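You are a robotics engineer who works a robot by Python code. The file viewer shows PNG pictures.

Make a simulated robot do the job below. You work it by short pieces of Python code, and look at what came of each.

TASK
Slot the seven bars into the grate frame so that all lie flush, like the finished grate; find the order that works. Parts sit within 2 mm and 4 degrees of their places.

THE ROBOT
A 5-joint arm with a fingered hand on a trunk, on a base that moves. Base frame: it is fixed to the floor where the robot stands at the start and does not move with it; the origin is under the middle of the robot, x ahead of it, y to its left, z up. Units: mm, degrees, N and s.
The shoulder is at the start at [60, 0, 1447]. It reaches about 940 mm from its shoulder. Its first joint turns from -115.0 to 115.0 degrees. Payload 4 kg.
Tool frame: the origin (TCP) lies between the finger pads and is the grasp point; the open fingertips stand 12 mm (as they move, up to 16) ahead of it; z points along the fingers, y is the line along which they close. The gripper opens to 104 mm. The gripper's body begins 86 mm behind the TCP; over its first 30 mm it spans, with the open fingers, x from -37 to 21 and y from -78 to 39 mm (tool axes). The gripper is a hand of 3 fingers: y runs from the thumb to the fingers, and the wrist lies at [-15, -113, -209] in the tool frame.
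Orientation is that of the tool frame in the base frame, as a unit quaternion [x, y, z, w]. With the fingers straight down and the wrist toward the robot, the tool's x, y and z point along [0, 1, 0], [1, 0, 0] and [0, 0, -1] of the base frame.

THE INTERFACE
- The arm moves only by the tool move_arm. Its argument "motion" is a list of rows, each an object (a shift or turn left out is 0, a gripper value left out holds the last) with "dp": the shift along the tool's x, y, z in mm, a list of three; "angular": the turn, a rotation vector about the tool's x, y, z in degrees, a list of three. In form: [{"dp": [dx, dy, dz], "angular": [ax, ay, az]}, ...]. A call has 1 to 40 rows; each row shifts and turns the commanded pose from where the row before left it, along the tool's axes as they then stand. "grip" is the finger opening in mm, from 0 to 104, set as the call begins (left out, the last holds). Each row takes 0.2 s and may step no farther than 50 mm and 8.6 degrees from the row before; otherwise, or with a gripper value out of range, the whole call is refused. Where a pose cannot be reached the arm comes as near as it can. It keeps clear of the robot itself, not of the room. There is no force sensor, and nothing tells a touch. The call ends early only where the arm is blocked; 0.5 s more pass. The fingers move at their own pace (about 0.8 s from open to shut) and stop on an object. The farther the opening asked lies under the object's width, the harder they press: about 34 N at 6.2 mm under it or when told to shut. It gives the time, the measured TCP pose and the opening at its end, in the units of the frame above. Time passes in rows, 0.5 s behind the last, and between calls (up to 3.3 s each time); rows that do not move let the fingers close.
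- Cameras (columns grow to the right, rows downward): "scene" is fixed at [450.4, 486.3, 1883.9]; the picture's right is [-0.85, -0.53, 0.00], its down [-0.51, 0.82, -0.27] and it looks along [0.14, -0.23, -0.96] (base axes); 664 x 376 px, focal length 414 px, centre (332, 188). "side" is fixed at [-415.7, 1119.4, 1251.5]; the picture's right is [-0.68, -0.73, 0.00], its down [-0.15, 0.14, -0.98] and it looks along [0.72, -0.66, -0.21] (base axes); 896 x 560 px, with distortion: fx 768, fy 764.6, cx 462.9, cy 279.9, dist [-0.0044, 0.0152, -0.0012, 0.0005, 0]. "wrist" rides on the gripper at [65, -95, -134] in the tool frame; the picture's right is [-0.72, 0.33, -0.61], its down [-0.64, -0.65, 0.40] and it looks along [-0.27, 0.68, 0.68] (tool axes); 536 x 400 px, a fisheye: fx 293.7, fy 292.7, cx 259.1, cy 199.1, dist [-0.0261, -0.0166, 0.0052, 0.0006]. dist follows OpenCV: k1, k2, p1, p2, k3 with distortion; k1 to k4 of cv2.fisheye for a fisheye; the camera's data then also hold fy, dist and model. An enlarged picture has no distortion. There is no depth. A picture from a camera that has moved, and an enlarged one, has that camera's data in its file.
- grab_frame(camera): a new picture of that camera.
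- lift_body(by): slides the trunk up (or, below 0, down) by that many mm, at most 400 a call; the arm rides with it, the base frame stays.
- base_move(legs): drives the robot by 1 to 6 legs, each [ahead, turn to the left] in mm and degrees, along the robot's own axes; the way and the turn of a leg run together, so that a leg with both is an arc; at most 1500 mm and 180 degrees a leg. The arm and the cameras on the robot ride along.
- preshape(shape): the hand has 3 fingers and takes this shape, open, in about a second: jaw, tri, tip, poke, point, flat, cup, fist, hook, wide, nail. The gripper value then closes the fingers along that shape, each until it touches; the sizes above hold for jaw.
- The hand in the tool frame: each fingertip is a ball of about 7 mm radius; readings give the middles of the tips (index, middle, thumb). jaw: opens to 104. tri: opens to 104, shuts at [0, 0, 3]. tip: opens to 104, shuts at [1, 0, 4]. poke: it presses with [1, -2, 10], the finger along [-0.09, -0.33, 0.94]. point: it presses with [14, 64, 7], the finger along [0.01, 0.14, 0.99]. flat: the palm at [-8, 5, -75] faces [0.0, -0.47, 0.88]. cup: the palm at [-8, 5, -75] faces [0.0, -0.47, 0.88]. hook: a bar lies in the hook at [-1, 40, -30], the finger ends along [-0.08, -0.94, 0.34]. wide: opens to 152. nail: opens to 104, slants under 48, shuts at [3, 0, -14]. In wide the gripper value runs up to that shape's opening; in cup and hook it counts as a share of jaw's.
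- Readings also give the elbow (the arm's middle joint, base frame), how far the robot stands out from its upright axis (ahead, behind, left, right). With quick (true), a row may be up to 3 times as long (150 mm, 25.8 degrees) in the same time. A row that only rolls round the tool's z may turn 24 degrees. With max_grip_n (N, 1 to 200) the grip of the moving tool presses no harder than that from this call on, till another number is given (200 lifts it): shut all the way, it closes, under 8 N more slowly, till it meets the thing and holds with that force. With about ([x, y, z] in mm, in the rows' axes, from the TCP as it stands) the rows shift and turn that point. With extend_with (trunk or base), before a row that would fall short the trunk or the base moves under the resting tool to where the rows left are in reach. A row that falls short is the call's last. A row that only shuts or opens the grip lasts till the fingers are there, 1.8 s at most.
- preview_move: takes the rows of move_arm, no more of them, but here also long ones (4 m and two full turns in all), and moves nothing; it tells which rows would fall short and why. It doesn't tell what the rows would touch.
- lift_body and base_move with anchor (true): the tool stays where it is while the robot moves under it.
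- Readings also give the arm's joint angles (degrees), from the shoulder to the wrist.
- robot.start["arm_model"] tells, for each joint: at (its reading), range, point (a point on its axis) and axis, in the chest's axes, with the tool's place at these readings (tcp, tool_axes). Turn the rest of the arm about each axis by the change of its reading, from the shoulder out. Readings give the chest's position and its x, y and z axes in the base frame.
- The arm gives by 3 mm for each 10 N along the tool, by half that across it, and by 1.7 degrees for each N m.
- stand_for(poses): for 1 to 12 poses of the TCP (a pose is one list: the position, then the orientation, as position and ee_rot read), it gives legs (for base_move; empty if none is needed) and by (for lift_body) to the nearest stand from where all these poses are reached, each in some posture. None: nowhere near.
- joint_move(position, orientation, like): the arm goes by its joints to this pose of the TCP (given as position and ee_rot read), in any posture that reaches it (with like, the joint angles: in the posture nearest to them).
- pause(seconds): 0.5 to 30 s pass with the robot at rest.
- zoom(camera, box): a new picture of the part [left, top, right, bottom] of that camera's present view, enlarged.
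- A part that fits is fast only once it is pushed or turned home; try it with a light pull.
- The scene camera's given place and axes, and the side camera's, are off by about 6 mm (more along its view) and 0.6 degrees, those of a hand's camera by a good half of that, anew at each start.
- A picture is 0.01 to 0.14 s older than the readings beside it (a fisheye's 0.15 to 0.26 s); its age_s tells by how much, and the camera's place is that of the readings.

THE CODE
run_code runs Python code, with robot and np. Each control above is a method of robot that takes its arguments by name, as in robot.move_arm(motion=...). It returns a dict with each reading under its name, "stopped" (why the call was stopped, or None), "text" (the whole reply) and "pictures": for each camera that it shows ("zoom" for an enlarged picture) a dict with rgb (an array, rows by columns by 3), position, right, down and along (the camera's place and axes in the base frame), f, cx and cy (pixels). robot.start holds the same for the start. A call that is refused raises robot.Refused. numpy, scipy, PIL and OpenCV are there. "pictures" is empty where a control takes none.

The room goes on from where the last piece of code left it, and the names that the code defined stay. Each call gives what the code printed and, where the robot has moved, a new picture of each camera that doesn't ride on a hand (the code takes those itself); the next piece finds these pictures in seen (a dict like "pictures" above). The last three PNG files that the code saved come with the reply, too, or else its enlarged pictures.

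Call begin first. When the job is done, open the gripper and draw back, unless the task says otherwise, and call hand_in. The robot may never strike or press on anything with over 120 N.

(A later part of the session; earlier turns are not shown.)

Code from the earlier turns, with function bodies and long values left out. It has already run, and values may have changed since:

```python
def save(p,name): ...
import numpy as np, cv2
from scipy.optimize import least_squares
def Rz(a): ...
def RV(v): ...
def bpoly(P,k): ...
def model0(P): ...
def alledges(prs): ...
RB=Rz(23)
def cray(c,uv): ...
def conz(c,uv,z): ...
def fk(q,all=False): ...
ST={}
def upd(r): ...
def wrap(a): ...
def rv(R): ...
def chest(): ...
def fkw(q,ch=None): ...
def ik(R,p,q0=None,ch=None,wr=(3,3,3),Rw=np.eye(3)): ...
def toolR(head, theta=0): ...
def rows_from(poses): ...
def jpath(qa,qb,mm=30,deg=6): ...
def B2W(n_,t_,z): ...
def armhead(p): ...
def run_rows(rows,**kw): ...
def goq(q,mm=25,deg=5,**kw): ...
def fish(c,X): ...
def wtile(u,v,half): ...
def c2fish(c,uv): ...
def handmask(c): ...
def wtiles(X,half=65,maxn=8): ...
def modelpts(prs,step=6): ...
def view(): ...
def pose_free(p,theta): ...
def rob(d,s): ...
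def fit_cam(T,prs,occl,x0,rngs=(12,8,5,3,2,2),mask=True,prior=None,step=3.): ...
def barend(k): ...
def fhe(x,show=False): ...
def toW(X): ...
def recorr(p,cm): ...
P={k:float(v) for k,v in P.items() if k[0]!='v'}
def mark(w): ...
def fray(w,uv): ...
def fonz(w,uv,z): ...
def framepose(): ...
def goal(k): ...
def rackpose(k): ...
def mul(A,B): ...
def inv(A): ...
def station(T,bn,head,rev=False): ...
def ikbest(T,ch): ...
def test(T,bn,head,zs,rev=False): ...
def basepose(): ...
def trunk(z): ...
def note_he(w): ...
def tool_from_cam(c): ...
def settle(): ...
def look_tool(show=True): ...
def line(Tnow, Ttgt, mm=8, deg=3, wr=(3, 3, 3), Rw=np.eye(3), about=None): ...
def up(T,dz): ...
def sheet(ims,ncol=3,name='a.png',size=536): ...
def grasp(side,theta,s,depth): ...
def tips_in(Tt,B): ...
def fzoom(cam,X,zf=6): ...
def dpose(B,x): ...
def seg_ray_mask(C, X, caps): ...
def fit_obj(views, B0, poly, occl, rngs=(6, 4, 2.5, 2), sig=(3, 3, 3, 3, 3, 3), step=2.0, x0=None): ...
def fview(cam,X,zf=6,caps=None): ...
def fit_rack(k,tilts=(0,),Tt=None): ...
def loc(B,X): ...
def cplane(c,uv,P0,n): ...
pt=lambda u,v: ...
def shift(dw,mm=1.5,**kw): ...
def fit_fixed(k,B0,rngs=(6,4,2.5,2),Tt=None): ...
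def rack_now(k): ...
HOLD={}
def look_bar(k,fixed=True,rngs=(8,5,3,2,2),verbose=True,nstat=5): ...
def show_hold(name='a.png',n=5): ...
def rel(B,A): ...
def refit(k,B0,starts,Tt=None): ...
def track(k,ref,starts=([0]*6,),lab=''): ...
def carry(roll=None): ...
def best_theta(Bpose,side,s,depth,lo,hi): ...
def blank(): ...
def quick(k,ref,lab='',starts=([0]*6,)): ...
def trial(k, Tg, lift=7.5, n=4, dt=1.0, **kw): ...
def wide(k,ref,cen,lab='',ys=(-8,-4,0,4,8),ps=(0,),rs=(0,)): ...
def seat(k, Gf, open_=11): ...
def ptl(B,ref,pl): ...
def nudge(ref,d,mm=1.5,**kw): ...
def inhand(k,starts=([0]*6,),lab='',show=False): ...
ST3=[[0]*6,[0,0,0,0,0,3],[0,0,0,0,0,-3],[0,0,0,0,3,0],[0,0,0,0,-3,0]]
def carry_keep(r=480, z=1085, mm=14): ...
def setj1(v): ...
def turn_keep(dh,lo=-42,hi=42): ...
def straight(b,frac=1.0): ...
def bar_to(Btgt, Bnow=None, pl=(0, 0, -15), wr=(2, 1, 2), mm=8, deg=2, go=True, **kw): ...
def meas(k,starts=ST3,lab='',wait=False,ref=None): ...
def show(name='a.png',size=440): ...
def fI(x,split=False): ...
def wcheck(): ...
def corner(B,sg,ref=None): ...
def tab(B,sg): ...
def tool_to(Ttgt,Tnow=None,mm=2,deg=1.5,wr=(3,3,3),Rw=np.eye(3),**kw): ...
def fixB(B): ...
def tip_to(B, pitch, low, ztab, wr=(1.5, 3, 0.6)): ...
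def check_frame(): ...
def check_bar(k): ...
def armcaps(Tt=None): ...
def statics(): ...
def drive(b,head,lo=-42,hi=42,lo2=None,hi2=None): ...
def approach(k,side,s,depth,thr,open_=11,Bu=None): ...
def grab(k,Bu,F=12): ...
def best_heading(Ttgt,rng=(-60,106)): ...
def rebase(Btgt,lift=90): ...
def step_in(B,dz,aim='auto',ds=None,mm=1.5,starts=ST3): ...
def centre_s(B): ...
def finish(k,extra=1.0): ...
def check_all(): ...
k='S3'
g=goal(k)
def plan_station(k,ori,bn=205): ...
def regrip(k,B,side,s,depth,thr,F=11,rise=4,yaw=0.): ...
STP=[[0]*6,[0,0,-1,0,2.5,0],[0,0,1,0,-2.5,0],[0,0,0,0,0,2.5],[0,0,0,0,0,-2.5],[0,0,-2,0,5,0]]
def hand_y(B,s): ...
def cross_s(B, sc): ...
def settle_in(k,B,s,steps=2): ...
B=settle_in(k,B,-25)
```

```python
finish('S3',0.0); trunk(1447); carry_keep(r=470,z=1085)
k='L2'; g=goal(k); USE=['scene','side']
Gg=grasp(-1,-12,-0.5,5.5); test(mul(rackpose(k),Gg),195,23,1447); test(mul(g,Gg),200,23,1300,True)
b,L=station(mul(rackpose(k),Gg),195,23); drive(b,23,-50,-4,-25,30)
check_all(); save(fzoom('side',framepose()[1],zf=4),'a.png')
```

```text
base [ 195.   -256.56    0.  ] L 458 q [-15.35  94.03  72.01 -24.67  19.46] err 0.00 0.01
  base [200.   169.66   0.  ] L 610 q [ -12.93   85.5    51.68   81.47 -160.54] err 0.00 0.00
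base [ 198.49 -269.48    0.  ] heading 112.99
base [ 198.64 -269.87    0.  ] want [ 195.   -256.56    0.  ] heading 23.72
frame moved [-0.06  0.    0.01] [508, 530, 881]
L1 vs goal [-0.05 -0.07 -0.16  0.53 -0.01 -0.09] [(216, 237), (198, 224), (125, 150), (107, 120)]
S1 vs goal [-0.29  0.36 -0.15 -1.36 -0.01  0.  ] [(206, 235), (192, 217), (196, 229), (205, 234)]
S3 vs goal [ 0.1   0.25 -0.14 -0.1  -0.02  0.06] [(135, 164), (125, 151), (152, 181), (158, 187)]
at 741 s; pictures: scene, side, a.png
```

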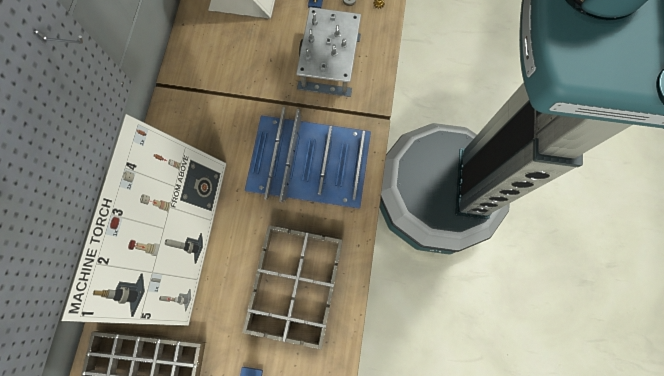

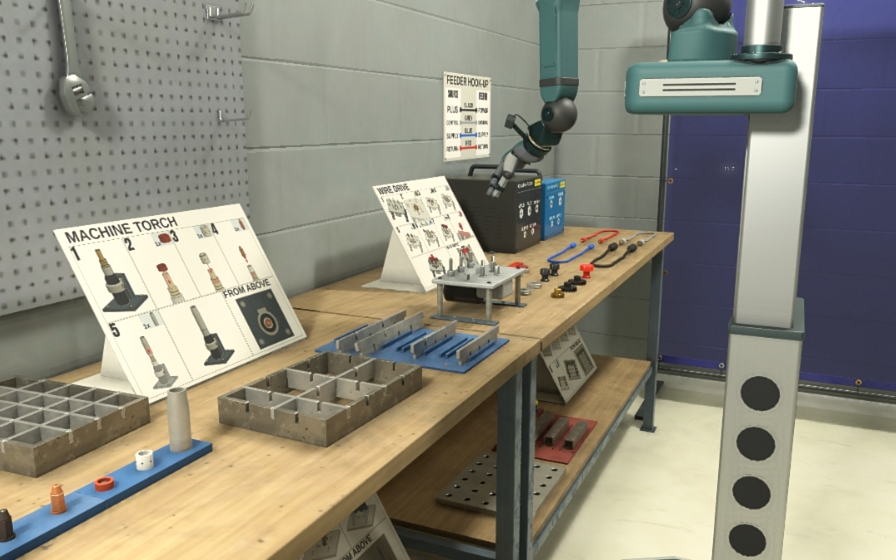

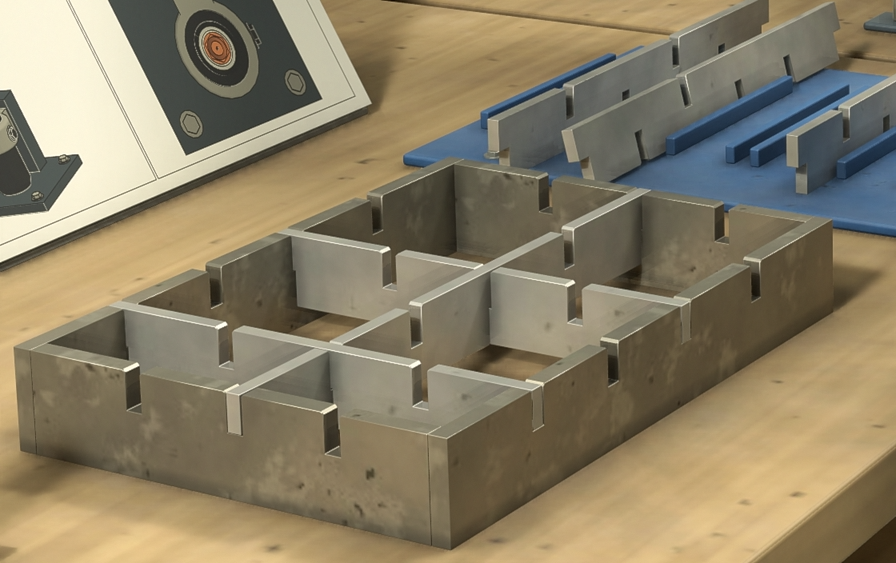

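```python
Bu,Tg=approach(k,-1,-1.0,5.2,(-20,-6),open_=10); B=grab(k,Bu,12); upd(robot.pause(seconds=3)); B=quick(k,rackpose(k)); inhand(k,ST3); fit_rack('L3',(-12,)); save(HOLD['V'][0][0],'a.png')
```

```text
theta -13.0 [-15.74  75.29  91.28 -25.46  20.94] [-0.02 -0.02 -0.02]
inl 443 594 vision-reading: dp(bench) [-0.5  -0.71 -0.97] dr [ 0.08 -0.22 -0.01]
inl 538 713 vision-reading: dp(bench) [-0.16 -0.49 -0.46] dr [ 0.12 -0.19  0.01]
tips before last step [[7.8, -13.5, -6.4], [-8.7, -12.7, -9.3], [-0.6, 12.2, -7.8]]
closed t=753.5 [-0.02  0.12  0.05 -0.94 -0.05 -0.01] [166, 103] [[8.0, 7.3, 3.9], [-8.4, 8.6, 2.7], [-0.1, -8.6, 2.2]] 2.9
lifted t=754.7 [ 0.41 -0.15  6.85  0.2  -0.41  0.09] [193, 122] [[8.0, 7.3, 3.9], [-8.4, 8.6, 2.7], [-0.1, -8.6, 2.2]] 2.9
 t=757.2 [ 0.39  0.08  6.65  0.4  -0.49  0.09] [193, 116] [[8.0, 7.3, 3.9], [-8.4, 8.6, 2.7], [-0.1, -8.6, 2.2]] 2.9
[[7.9, -7.8, -6.1], [-8.4, -9.1, -8.5], [-0.3, 8.1, -6.3]]
 t=760.2 [ 0.07  0.08  6.6   0.51 -0.55  0.44] [190, 109] [[8.0, 7.3, 3.9], [-8.4, 8.6, 2.7], [-0.1, -8.6, 2.2]] 3.2
 t=760.2 change [ 0.26  0.48  0.21  0.39  0.13 -0.12] [(109, 126), (74, 84), (69, 91)] tips [[7.9, -8.4, -6.2], [-8.4, -9.6, -8.6], [-0.2, 7.6, -6.5]]
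L3 [  0.08   5.78   0.02 -12.83   0.02  -0.01] [(245, 267), (160, 171), (26, 26)]
at 760 s; pictures: scene, side, a.png
```

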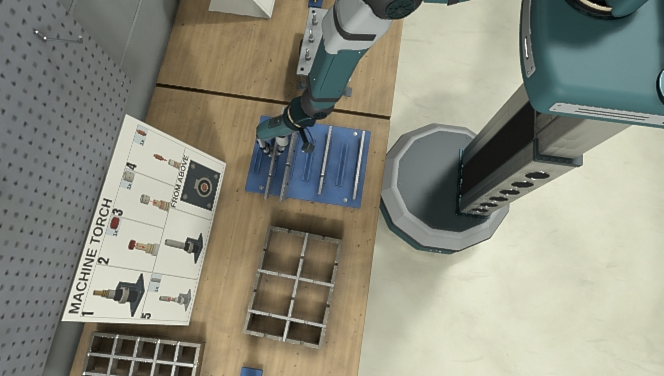

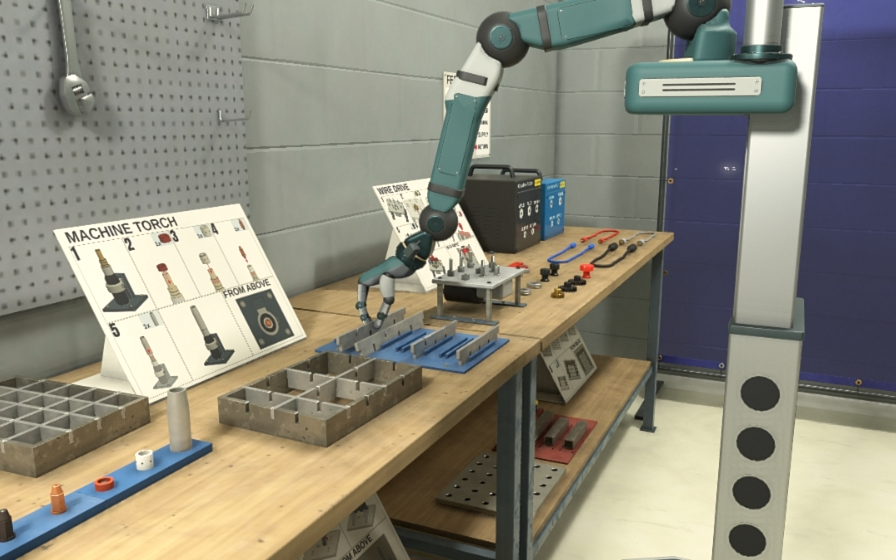

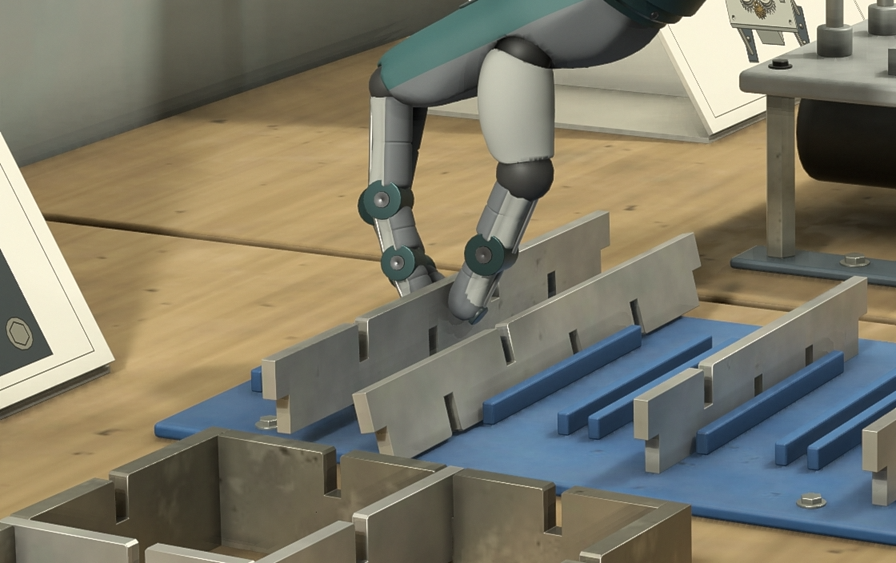

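```python
shift([0,0,50],mm=6); shift([0,0,60],mm=12); carry_keep(r=440,z=1050); inhand(k,ST3,'carry')
b,L=station(mul(g,inv(HOLD['G'])),200,23,True); print(np.r_[b,0]@RB,L)
drive(b,23,-25,35,-30,20); inhand(k,ST3,'there')
b,L=station(mul(g,inv(HOLD['G'])),200,23,True); print(np.r_[b,0]@RB,L,ST['q'],ST['p']@RB)
def planar(q1,total,q5,r,z,q0,zs=None):
    Rc,pc,h=chest(); pc=pc.copy(); pc[2]=pc[2] if zs is None else zs; s=pc+Rc@[60,0,0]; d=Rz(h-q1)@[1,0,0]
    def f(x):
        R,p=fkw(np.array([q1,x[0],x[1],total-x[0]-x[1],q5]),(Rc,pc,h)); return [(p-s)@d-r,p[2]-z]
    x=least_squares(f,q0[1:3]).x; return np.array([q1,x[0],x[1],total-x[0]-x[1],q5])
qD,ep,er=ikbest(mul(up(g,110),inv(HOLD['G'])),(chest()[0],np.r_[chest()[1][:2],1320],chest()[2])); print(qD,ep,er,qD[1:4].sum(),ST['q'][1:4].sum())
```

```text
carry t=766.7 change [-0.21  0.01 -0.13  1.29 -0.4   1.01] [(105, 124), (77, 84), (70, 89)] tips [[7.9, -8.7, -6.0], [-8.4, -9.6, -8.2], [0.1, 7.4, -6.6]]
[200.   185.83   0.  ] 613.2237429941689
base [203.18 180.24   0.  ] heading 112.49
base [201.95 182.72   0.  ] want [200.   185.83   0.  ] heading 22.89
there t=788.5 change [ 0.5  -0.77 -0.61  1.33  1.47  0.56] [(107, 124), (77, 87), (76, 89)] tips [[7.3, -7.3, -5.6], [-9.8, -8.4, -8.2], [-0.5, 8.0, -6.1]]
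[200.   180.97   0.  ] 620.8318748150236 [ 30.5  55.3 128.2 -41.8  21. ] [ 654.78  -20.14 1052.2 ]
[ -11.7    74.21   59.55   88.5  -159.53] [-0.  0. -0.] [ 0.06  0.04 -0.07] 222.25914087971694 141.7
at 788 s; pictures: scene, side, 1762_zoom.png, 1763_zoom.png, 1764_zoom.png
```

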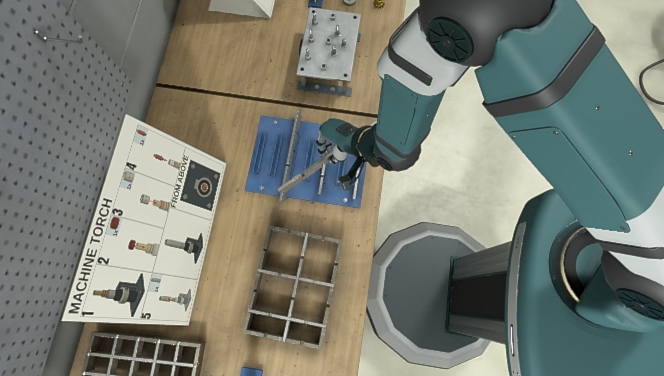

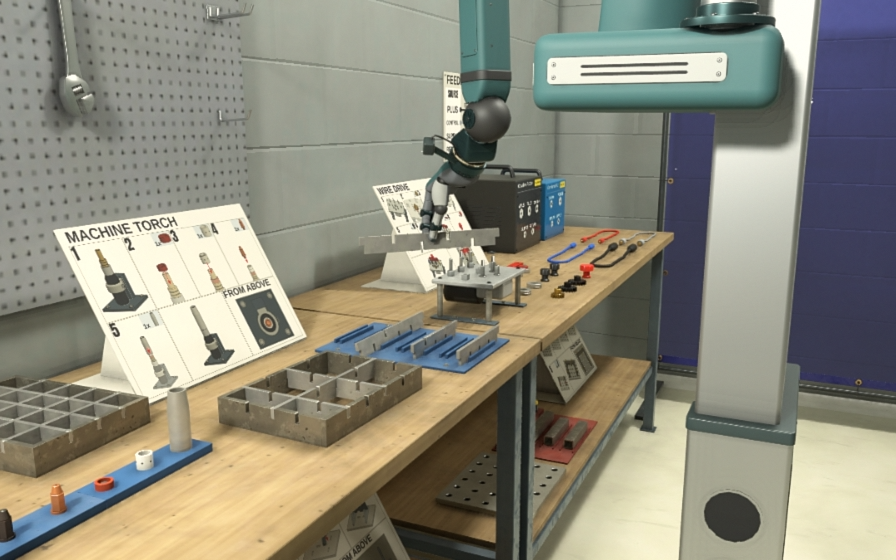

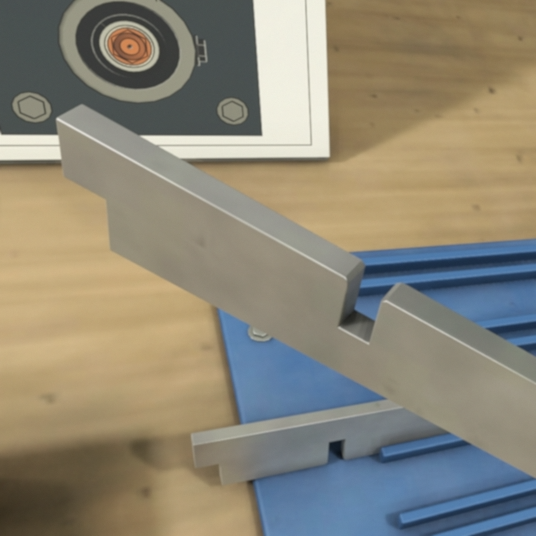

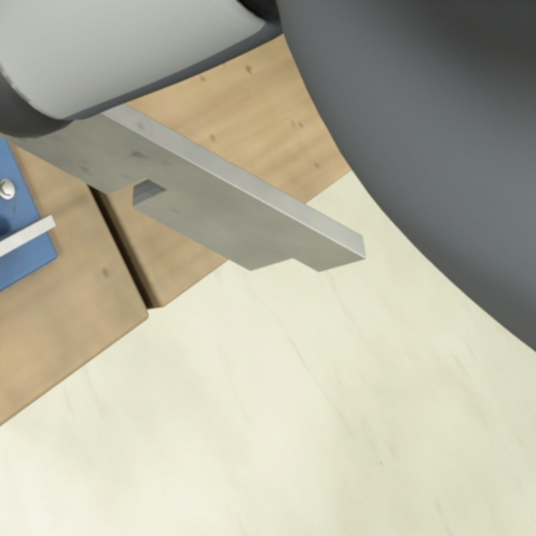

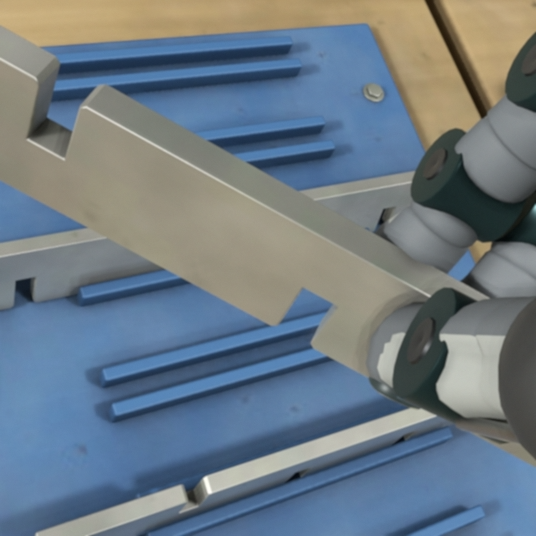

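```python
setj1(2); trunk(1345); q0=ST['q'].copy(); print(q0,ST['p']@RB)
tot0=q0[1:4].sum(); way=[]; qq=q0.copy(); z0=ST['p'][2]
for s_ in np.linspace(0,1,11)[1:]: qq=planar(q0[0],tot0+(180-tot0)*s_,q0[4],440,z0+(955-z0)*s_,qq); way.append(qq)
for s_ in np.linspace(0,1,31)[1:]:
    e=s_*s_*(3-2*s_)*0.5+s_*0.5; qq=planar(q0[0],180,q0[4]+(-159.5-q0[4])*e,440,955,qq); way.append(qq)
for s_ in np.linspace(0,1,12)[1:]: qq=planar(q0[0],180+41.5*s_,-159.5,440+20*s_,955,qq); way.append(qq)
poses=[fkw(q0)]+[fkw(q_) for q_ in way]; poly=bpoly(P,k); Pl=np.c_[poly[:,0],np.zeros(len(poly)),poly[:,1]]
pts_=np.concatenate([Pl@mul(T_,HOLD['G'])[0].T+mul(T_,HOLD['G'])[1] for T_ in poses])@RB; print(pts_.min(0),pts_.max(0))
rows_=rows_from(poses); print(max(np.linalg.norm(r_['angular']) for r_ in rows_),way[9],way[39],way[-1])
pv=robot.preview_move(motion=rows_[:40])['text']; print(pv)
if 'every row is in reach' in pv and pts_[:,2].min()>890:
    run_rows(rows_[:10]); inhand(k,ST3+[[0,0,0,5,0,0],[0,0,0,-5,0,0]],'tilted'); run_rows(rows_[10:40]); print(ST['q']); run_rows(rows_[40:]); settle(); print(ST['q']); inhand(k,ST3+[[0,0,0,5,0,0],[0,0,0,-5,0,0]],'reversed',True)
```

```text
[  2.   55.6 127.8 -41.7  21. ] [704.77 193.07 947.2 ]
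[571.29  14.54 915.06] [829.72 320.43 979.21]
7.514148148148166 [  2.    55.68 102.57  21.75  21.  ] [   2.     51.91  114.09   14.01 -159.5 ] [   2.     75.16   64.62   81.73 -159.5 ]
every row is in reach
fingertips at the last pose, as now bent (base frame): [[588.0, 393.0, 947.0], [587.0, 410.0, 947.0], [599.0, 401.0, 958.0]]
tilted t=795.3 change [ 0.08  0.02 -0.35 -2.1  -0.79  0.36] [(107, 123), (61, 84), (71, 90)] tips [[8.2, -6.3, -5.8], [-9.6, -8.2, -8.6], [-0.6, 8.2, -5.5]]
[   2.3   51.9  113.9   14.3 -159.6]
[   2.1   75.    64.8   81.5 -159.6]
reversed t=805.0 change [-0.52  1.12 -0.58 -1.3  -1.73  0.56] [(84, 121), (66, 78), (63, 92)] tips [[7.4, -7.6, -3.9], [-9.1, -8.1, -7.2], [-0.5, 7.9, -4.3]]
at 805 s; pictures: scene, side, a.png
```

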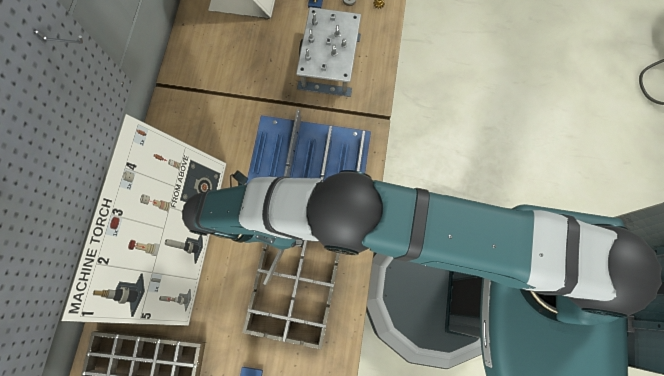

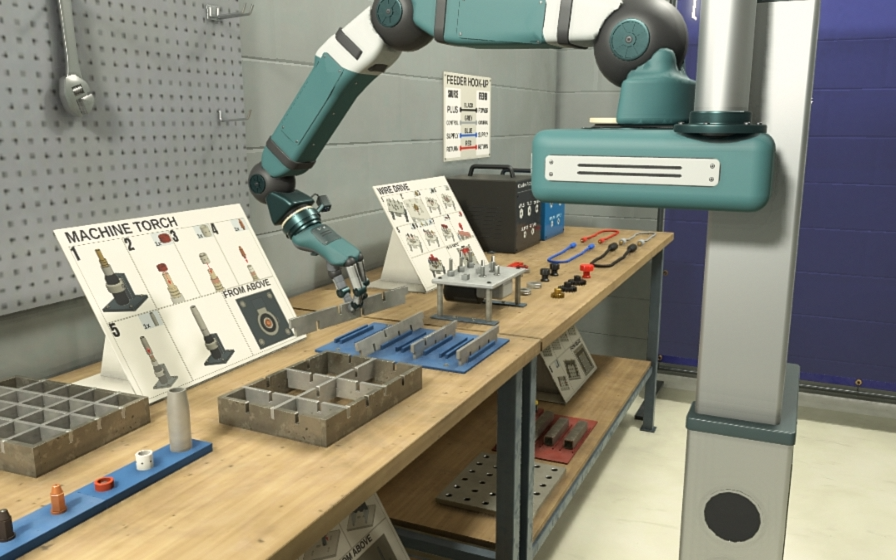

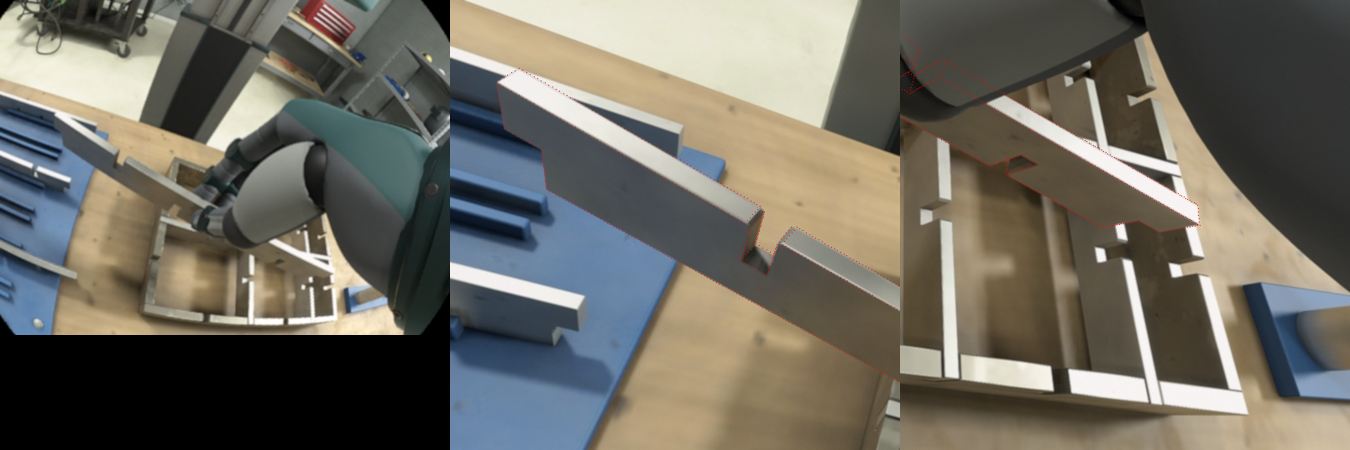

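```python
trunk(1315)
print(bar_to(dpose(g,[0,0,70,0,0,0]),wr=(2,1.5,1.5),mm=12)); print(bar_to(dpose(g,[0,0,42,0,0,0]),wr=(2,1.5,1.5),mm=6)); B=meas(k,wait=True); wcheck(); show()
```

```text
(array([ 0., -0.,  0.]), array([ 0.19, -1.33,  1.21]), array([ -11.76,   75.42,   62.31,   80.84, -159.93]))
(array([ 0., -0., -0.]), array([ 0.19, -1.32,  1.19]), array([ -11.67,   79.53,   58.61,   80.35, -159.97]))
 t=810.3 cam 729/1068 bar [(43, 79), (32, 71), (45, 72), (1, 3), (22, 26), (181, 209), (168, 187)] 
   pose [-1.34 -2.21 41.56  2.35 -0.15 -0.62] 
   corners -: [-1.25  0.32 11.49] +: [-1.26 -2.3  12.08]  tabs -: [-0.25 26.51] +: [-2.97 27.13]
   wrist-only diff [ 0.11 -0.06 -0.14 -0.41  0.1  -0.02] tips [[7.4, -8.6, -4.6], [-8.9, -8.1, -6.8], [0.6, 7.9, -4.9]]
at 810 s; pictures: scene, side, a.png
```

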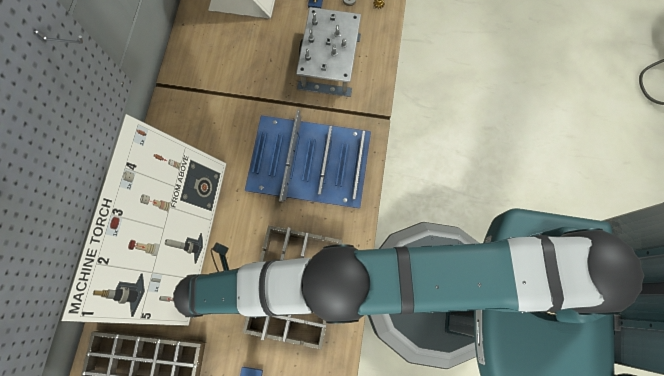

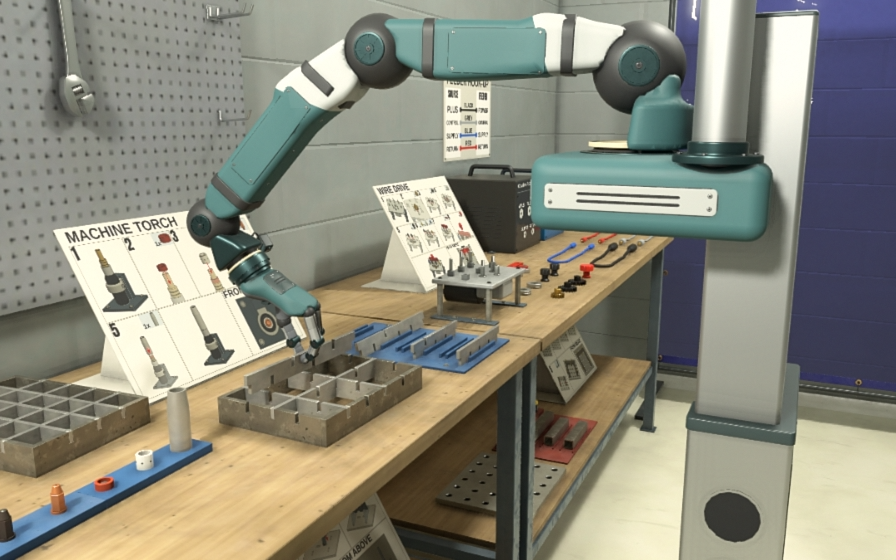

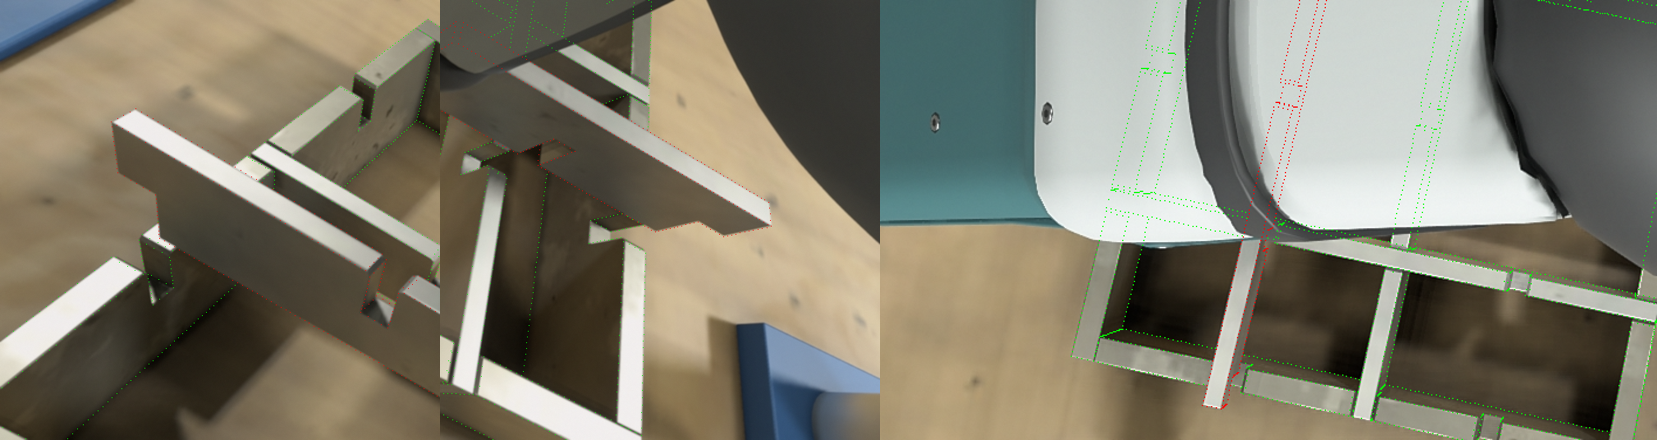

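```python
print(bar_to(dpose(g,[0.2,0,34,0,0.6,0]),B,pl=(0,0,-25),wr=(2,1,2),mm=2.5)); B=meas(k,wait=True)
B=step_in(B,-(min(corner(B,1)[2],corner(B,-1)[2])+5),'mid',mm=1.5); show()
```

```text
(array([ 0., -0.,  0.]), array([ 0.03, -0.45,  0.11]), array([ -11.41,   82.95,   53.39,   84.14, -161.13]))
 t=812.1 cam 704/1015 bar [(52, 83), (29, 69), (28, 68), (7, 10), (24, 28), (177, 208), (165, 188)] 
   pose [ 0.13  0.87 33.32  0.8   0.43  0.76] 
   corners -: [-0.08 -0.33  4.42] +: [-0.11  2.9   2.63]  tabs -: [-0.6 19.5] +: [ 2.75 17.65]
  -> ds 0.10 dy -1.07 dz -7.63 (mid)
 t=814.4 cam 691/1031 bar [(50, 83), (45, 67), (32, 74), (7, 10), (27, 29), (166, 198), (155, 180)] 
   pose [ 0.19 -1.1  26.84  0.41  0.46  0.81] 
   corners -: [-0.03 -2.61 -2.  ] +: [-0.07  0.83 -3.93]  tabs -: [-2.79 13.09] +: [ 0.79 11.09]
at 814 s; pictures: scene, side, a.png
```

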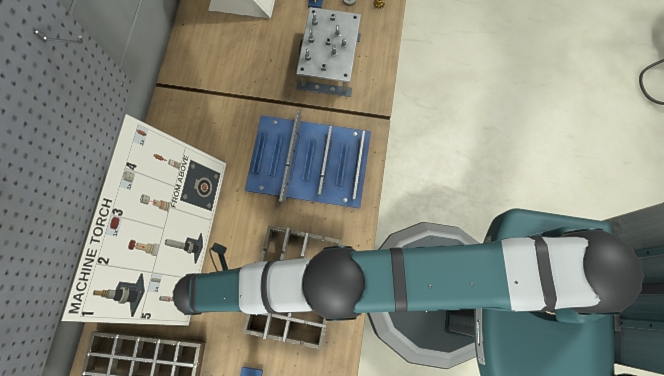

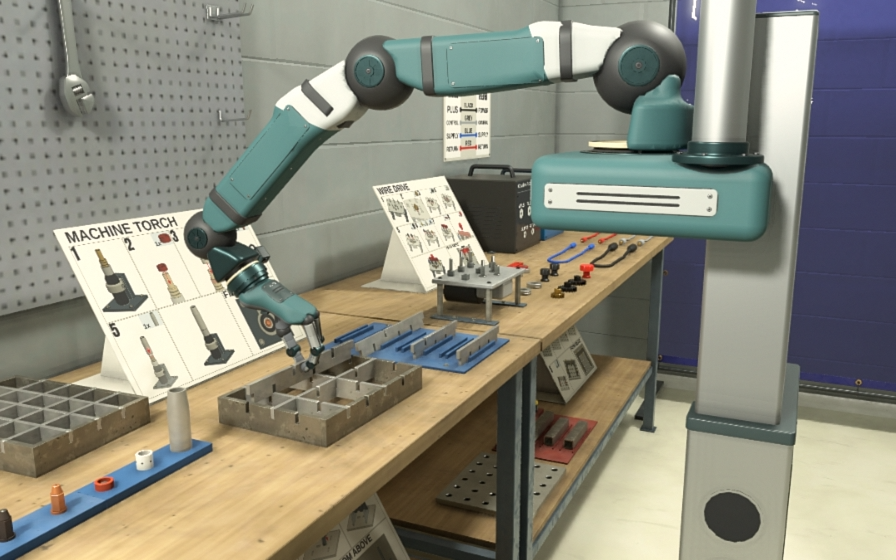

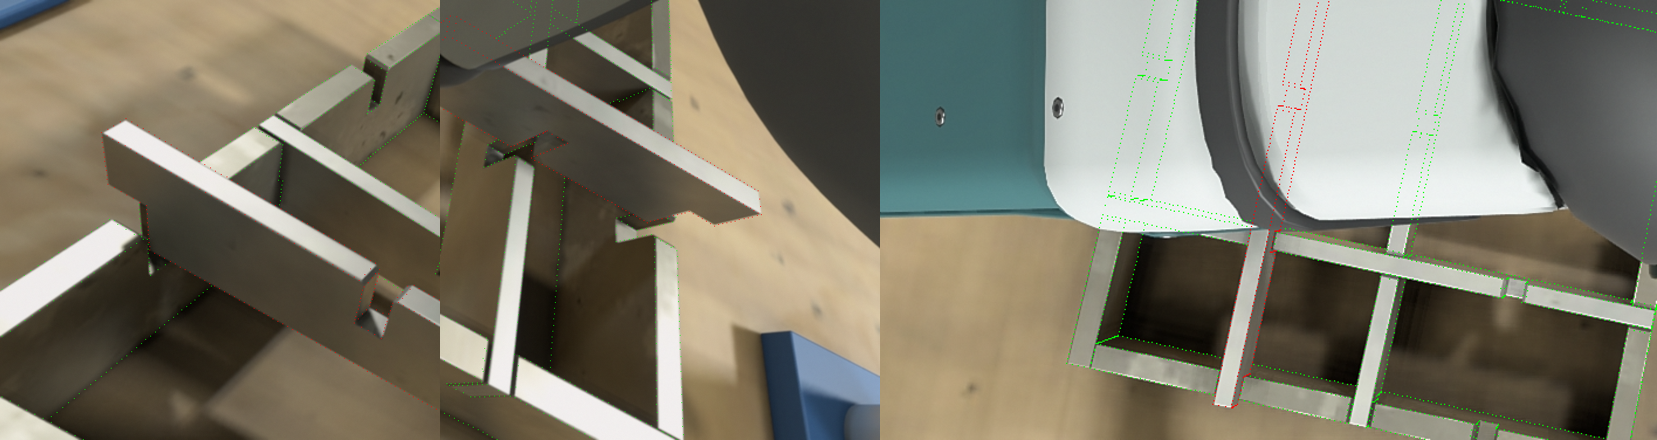

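```python
def align_at(B,z,wr=(1.5,0.3,3)):
    g=goal(HOLD['k']); r_=rel(B,g); er=bar_to(dpose(g,[0,0,z,0,0,0]),B,pl=(0,0,-15),wr=wr,mm=2,deg=0.6)[1]; print('  residual',er); return meas(HOLD['k'],wait=True)
B=align_at(B,19)
if max(abs(tab(B,1)[1]),abs(tab(B,-1)[1]))>1.2: B=align_at(B,18.5)
B=step_in(B,-7,'mid',mm=1.5); show()
```

```text
residual [ 0.   -0.43  0.  ]
 t=816.2 cam 651/1030 bar [(50, 85), (52, 61), (50, 67), (7, 10), (29, 31), (140, 172), (133, 166)] 
   pose [-0.03  0.01 18.36 -0.16 -0.42  0.01] 
   corners -: [  0.2   -0.09 -12.34] +: [  0.19  -0.04 -10.55]  tabs -: [-0.05  2.68] +: [0.   4.54]
  -> ds -0.15 dy 0.03 dz -7.00 (mid)
 t=818.6 cam 602/950 bar [(53, 79), (38, 45), (44, 61), (8, 11), (29, 30), (128, 154), (123, 149)] 
   pose [-0.53  0.34 11.51 -0.06 -0.56  0.01] 
   corners -: [ -0.23   0.3  -19.46] +: [ -0.24   0.33 -17.1 ]  tabs -: [ 0.31 -4.46] +: [ 0.34 -2.01]
at 819 s; pictures: scene, side, a.png
```

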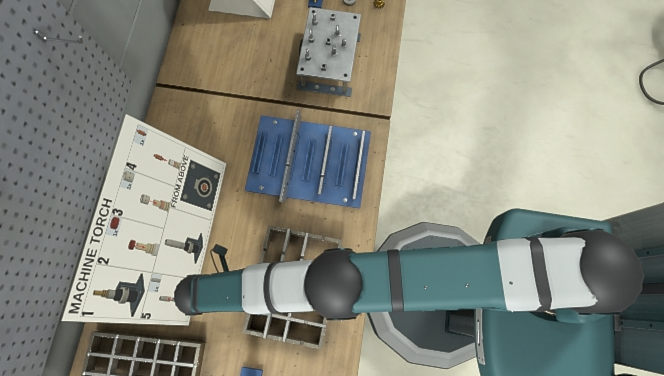

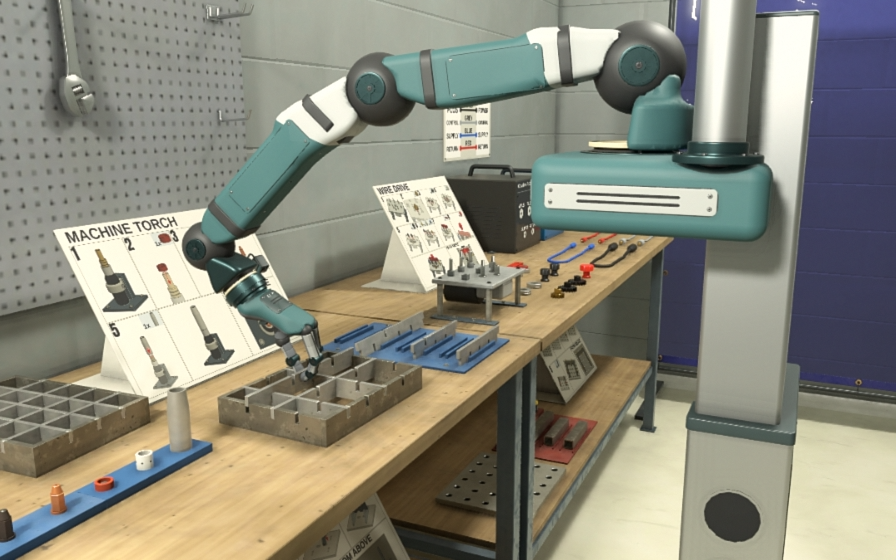

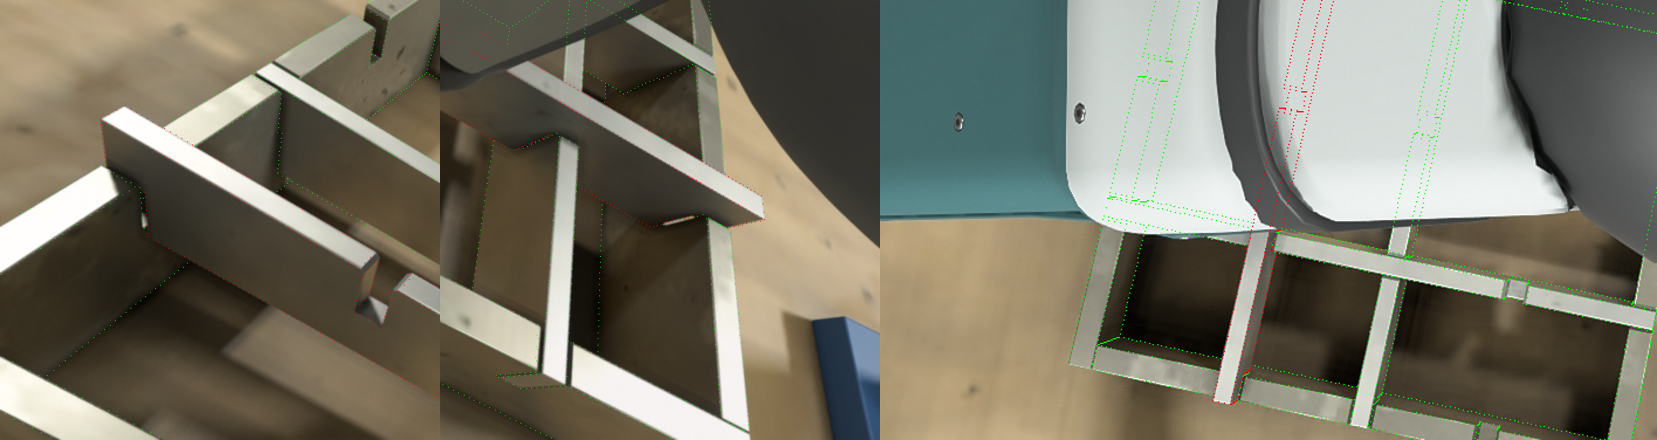

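```python
B=settle_in(k,B,0); print(tips_in(HOLD['Tt'],B).round(1).tolist())
assert rel(B,g)[2]<2.5
finish('L2',max(rel(B,g)[2],0)+0.3)
q0=ST['q'].copy(); tot0=q0[1:4].sum(); way=[]; qq=q0.copy()
for s_ in np.linspace(0,1,8)[1:]: qq=planar(q0[0],tot0+(180-tot0)*s_,q0[4],480-30*s_,970,qq); way.append(qq)
for s_ in np.linspace(0,1,16)[1:]: qq=planar(q0[0],180,q0[4]+(-41-q0[4])*s_,450,970,qq); way.append(qq)
for s_ in np.linspace(0,1,8)[1:]: qq=planar(q0[0],180-45*s_,-41,450,970,qq); way.append(qq)
poses=[fkw(q0)]+[fkw(q_) for q_ in way]; rows_=rows_from(poses); print(max(np.linalg.norm(r_['angular']) for r_ in rows_),max(np.linalg.norm(r_['dp']) for r_ in rows_)); run_rows(rows_); trunk(1447); print(ST['q'],ST['p']@RB)
k='S2'; g=goal(k); Gg=grasp(1,28,-5,4.2); test(mul(rackpose(k),Gg),195,23,1447); test(mul(g,Gg),200,23,1300)
b,L=station(mul(rackpose(k),Gg),195,23); print(np.r_[b,0]@RB,np.r_[basepose()[0],0]@RB, best_heading(mul(rackpose(k),Gg)))
setj1(30); check_all(); save(fzoom('side',framepose()[1],zf=4),'a.png')
```

```text
t=820.5 cam 534/863 bar [(48, 72), (41, 46), (46, 63), (4, 8), (22, 27), (110, 130), (103, 121)] 
   pose [ 0.13  0.35  5.61 -0.18 -0.25  0.  ] 
   corners -: [  0.26   0.25 -24.73] +: [  0.26   0.26 -23.65]  tabs -: [ 0.29 -9.7 ] +: [ 0.31 -8.58]
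 t=822.5 cam 547/905 bar [(42, 73), (35, 40), (38, 57), (4, 6), (21, 27), (106, 127), (98, 112)] 
   pose [-0.35 -0.08 -0.09  0.18 -0.02  0.04] 
   corners -: [ -0.34  -0.07 -29.92] +: [ -0.34   0.1  -29.85]  tabs -: [ -0.12 -14.87] +: [  0.05 -14.8 ]
[[7.5, -8.6, -4.1], [-8.8, -8.0, -6.5], [-1.0, 8.5, -4.9]]
7.953333333333363 6.984279068647607
[-11.5  47.4 132.9 -45.2 -40.9] [ 706.42  260.7  1101.7 ]
  base [195.   204.97   0.  ] L 361 q [ 32.    91.94  90.31 -47.39 -41.46] err 0.00 0.00
  base [ 200.   -421.79    0.  ] L 604 q [-55.59  85.76  52.87  -3.78 -41.46] err 0.00 0.00
[195.   204.97   0.  ] [201.29 182.45   0.  ] (np.float64(0.048760639292511045), np.float64(43.5))
frame moved [-0.04  0.01 -0.  ] [493, 523, 850]
L1 vs goal [ 0.04 -0.06 -0.15  0.41 -0.01 -0.08] [(212, 238), (195, 225), (128, 148), (107, 121)]
L2 vs goal [-0.12 -0.01 -0.11  0.26  0.01  0.04] [(167, 193), (152, 176), (129, 147), (120, 142)]
S1 vs goal [ 0.08  0.09 -0.16 -1.34 -0.   -0.06] [(178, 201), (166, 182), (170, 214), (184, 220)]
S3 vs goal [ 0.01  0.08 -0.16 -0.22 -0.   -0.03] [(122, 144), (113, 131), (126, 156), (121, 154)]
at 840 s; pictures: scene, side, a.png
```

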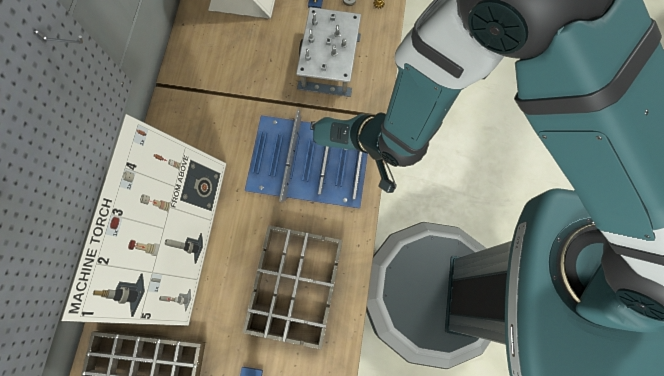

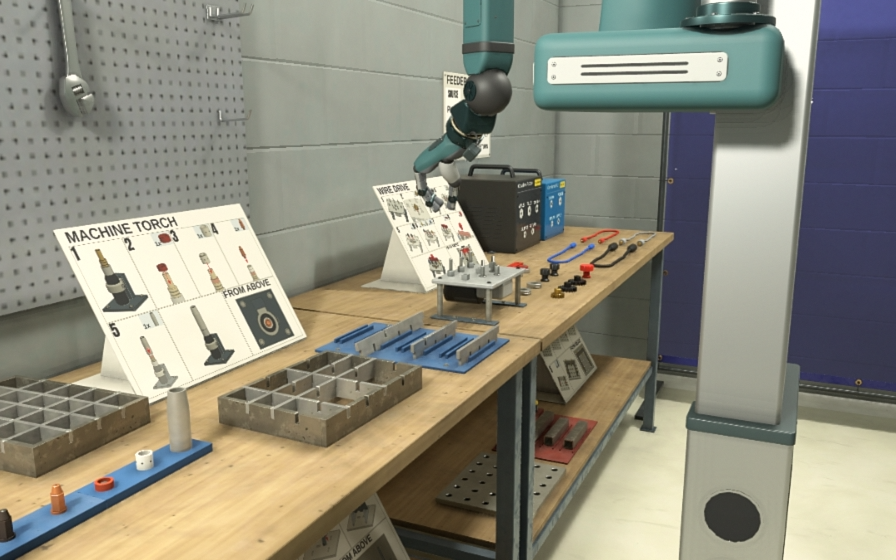

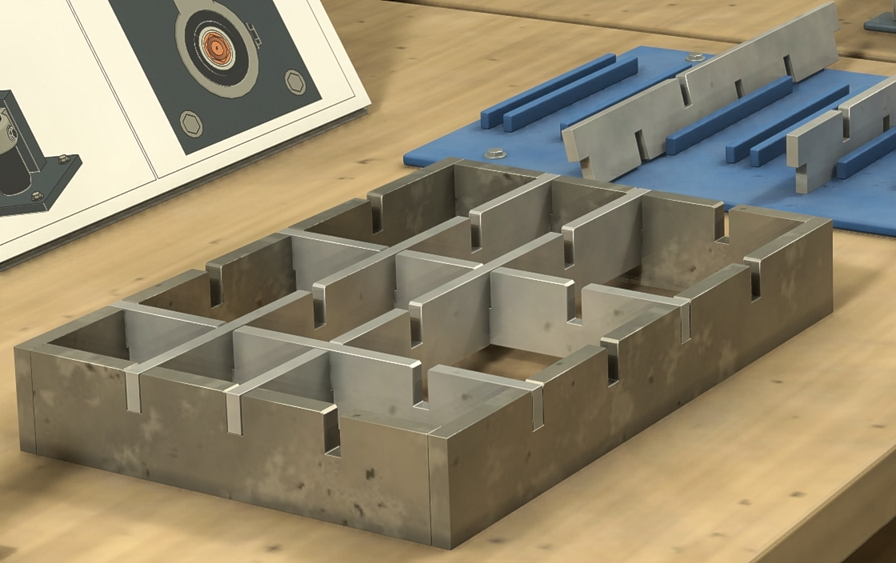

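```python
turn_keep(43.5-chest()[2],-40,10)
Bu,Tg=approach(k,1,-5.0,4.2,(20,36),open_=10); B=grab(k,Bu,11); upd(robot.pause(seconds=3)); B=quick(k,rackpose(k)); inhand(k,ST3,show=True)
```

```text
theta 28.0 [ 52.59  73.28 109.11 -47.54 -41.45] [ 0.01 -0.    0.01]
inl 445 632 vision-reading: dp(bench) [ 0.31 -0.16  1.05] dr [-0.1  0.  -0. ]
inl 340 498 vision-reading: dp(bench) [-0.41  0.    0.28] dr [-0.08  0.1  -0.06]
tips before last step [[-11.9, 11.3, -10.0], [4.6, 12.9, -3.1], [-3.6, -13.9, -5.2]]
closed t=853.0 [ 0.42  0.87 -0.09  3.56  0.09 -0.35] [82, 133] [[8.8, 8.0, 4.4], [-8.2, 8.4, 4.1], [-0.2, -7.2, 3.5]] 0.4
lifted t=854.0 [ 1.34  0.91  4.74  3.24  0.16 -0.75] [79, 125] [[8.8, 8.0, 4.4], [-8.2, 8.4, 4.1], [-0.2, -7.2, 3.5]] 0.4
 t=856.5 [-0.13  0.98  4.89 -0.4   0.42 -0.55] [137, 106] [[8.8, 8.0, 4.4], [-8.2, 8.4, 4.1], [-0.2, -7.2, 3.5]] 0.4
[[-8.8, 8.6, -12.3], [6.0, 9.0, -3.9], [-1.2, -6.6, -7.3]]
 t=859.5 [ 0.02  0.79  4.73 -0.12  1.84 -0.64] [141, 94] [[8.8, 8.0, 4.4], [-8.2, 8.4, 4.1], [-0.2, -7.2, 3.5]] 0.0
 t=859.5 change [ 0.9  -0.03 -0.01 -0.12  0.14  0.01] [(81, 111), (43, 47)] tips [[-9.6, 8.8, -12.4], [4.9, 9.3, -3.6], [-2.1, -6.4, -7.1]]
at 860 s; pictures: scene, side, a.png
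```

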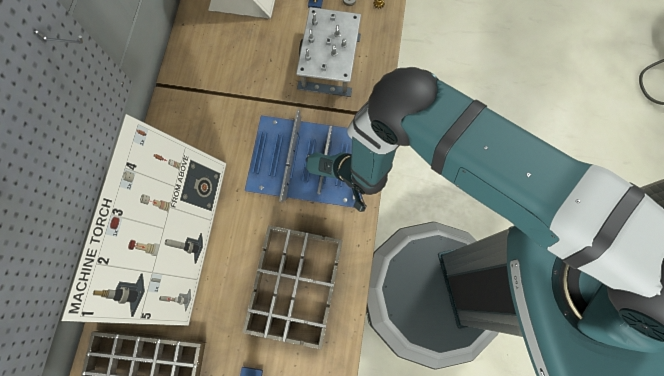

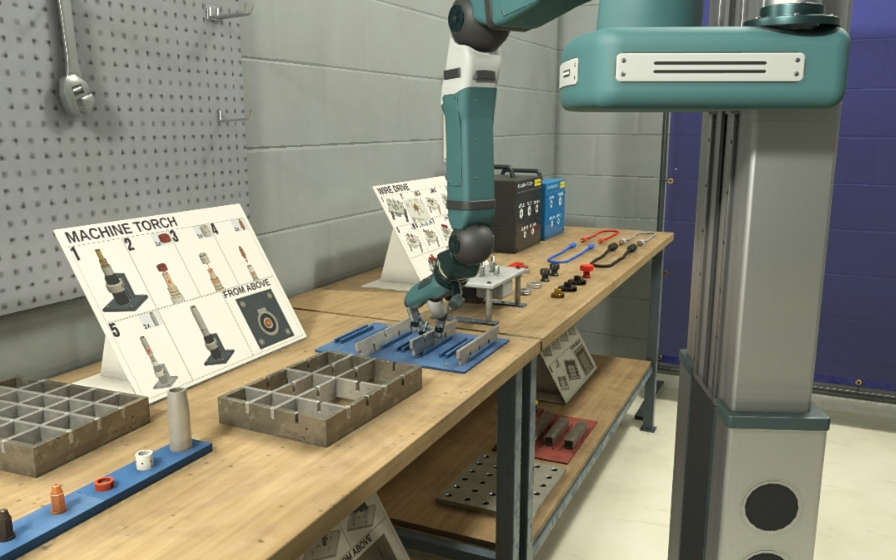

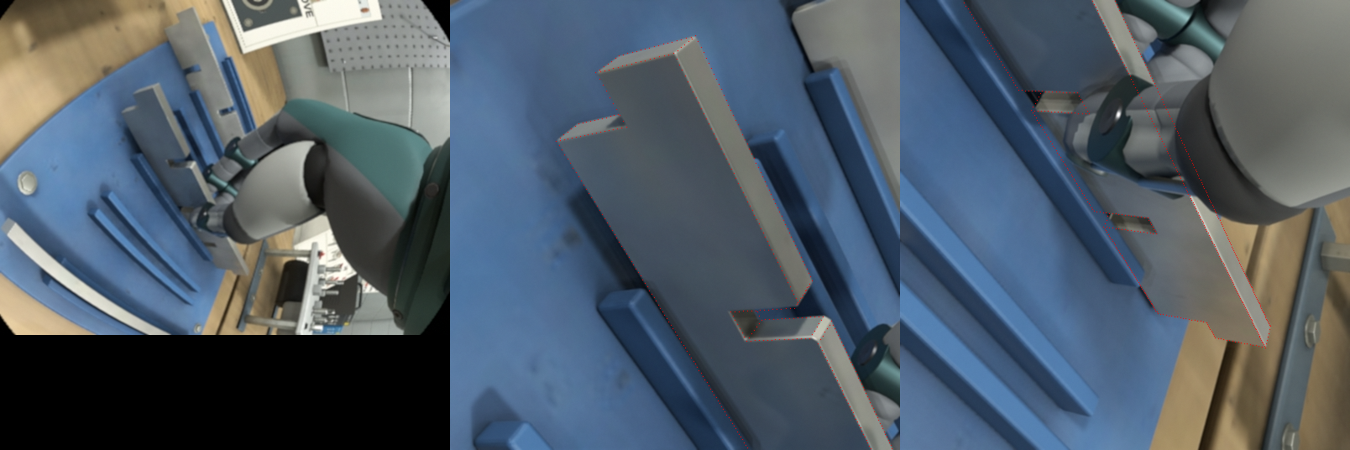

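```python
import inspect
k='S2'; g=goal(k); ref=rackpose(k)
B=meas(k,wait=True,ref=ref,starts=STP)
print(tips_in(HOLD['Tt'],B).round(1).tolist()); wcheck(); show()
print(P)
```

```text
t=860.0 cam 68/119 bar [(44, 65), (1, 16), (34, 39), (9, 24), (47, 64), (64, 91), (66, 98)] 
   pose [-0.6   0.8   5.39 -0.9   2.29 -0.53] 
   corners -: [ -1.72   1.15 -20.93] +: [ -1.86  -0.49 -27.83]  tabs -: [ 1.43 -5.71] +: [ -0.3  -12.98]
[[-9.3, 10.0, -12.7], [5.2, 10.4, -3.9], [-1.8, -5.2, -7.5]]
   wrist-only diff [ 0.22  1.17 -0.34  0.16 -0.56 -0.14] tips [[-9.6, 8.8, -12.3], [5.0, 9.3, -3.6], [-2.1, -6.4, -7.1]]
{'fx': 543.971558923197, 'fy': 506.9412843709793, 'fz': 858.9056877610656, 'fyaw': -69.49080893783194, 'FL': 260.0, 'FW': 190.0, 'wt': 7.9, 'FH': 39.8, 'w': 6.72, 'ch': 1.2, 'h2': 14.75, 'H': 29.8, 'th': 6.0, 'gap': 0.72, 'dL': 0.0, 'c0': -78.0, 'c1': -31.0, 'c2': 18.0, 'c3': 69.0, 'r0': -47.0, 'r1': -5.0, 'r2': 40.0, 'bz': 854.8595346964067, 'L1x': 816.5193502746431, 'L1y': 263.1494884913899, 'L1a': -67.08348655763238, 'L2x': 775.1317478940771, 'L2y': 245.55337632987565, 'L2a': 112.91491112184899, 'L3x': 733.6012405231405, 'L3y': 228.0940330886361, 'L3a': -67.09289384727683, 'S1x': 692.148040008556, 'S1y': 210.47302939558583, 'S1a': 112.91069244080234, 'S2x': 650.6464204351298, 'S2y': 193.0174795715285, 'S2a': -67.07712338297011, 'S3x': 609.1897454287041, 'S3y': 175.41542211907918, 'S3a': 112.89626597434558, 'S4x': 567.6526844890868, 'S4y': 157.9519890101692, 'S4a': -67.1012599712923, 'scene0': 2.1223684580902415, 'scene1': -0.1315612702378597, 'scene2': -2.5051836253303796, 'scene3': 0.3912148299989891, 'scene4': -0.011438017688136426, 'scene5': -0.08458770787110266, 'side0': -0.42603855422950315, 'side1': 0.8806198065443969, 'side2': 3.846815016080051, 'side3': -0.24040516631904546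, 'side4': -0.3662505893791469, 'side5': 0.1160149281515331}
at 860 s; pictures: scene, side, a.png
```

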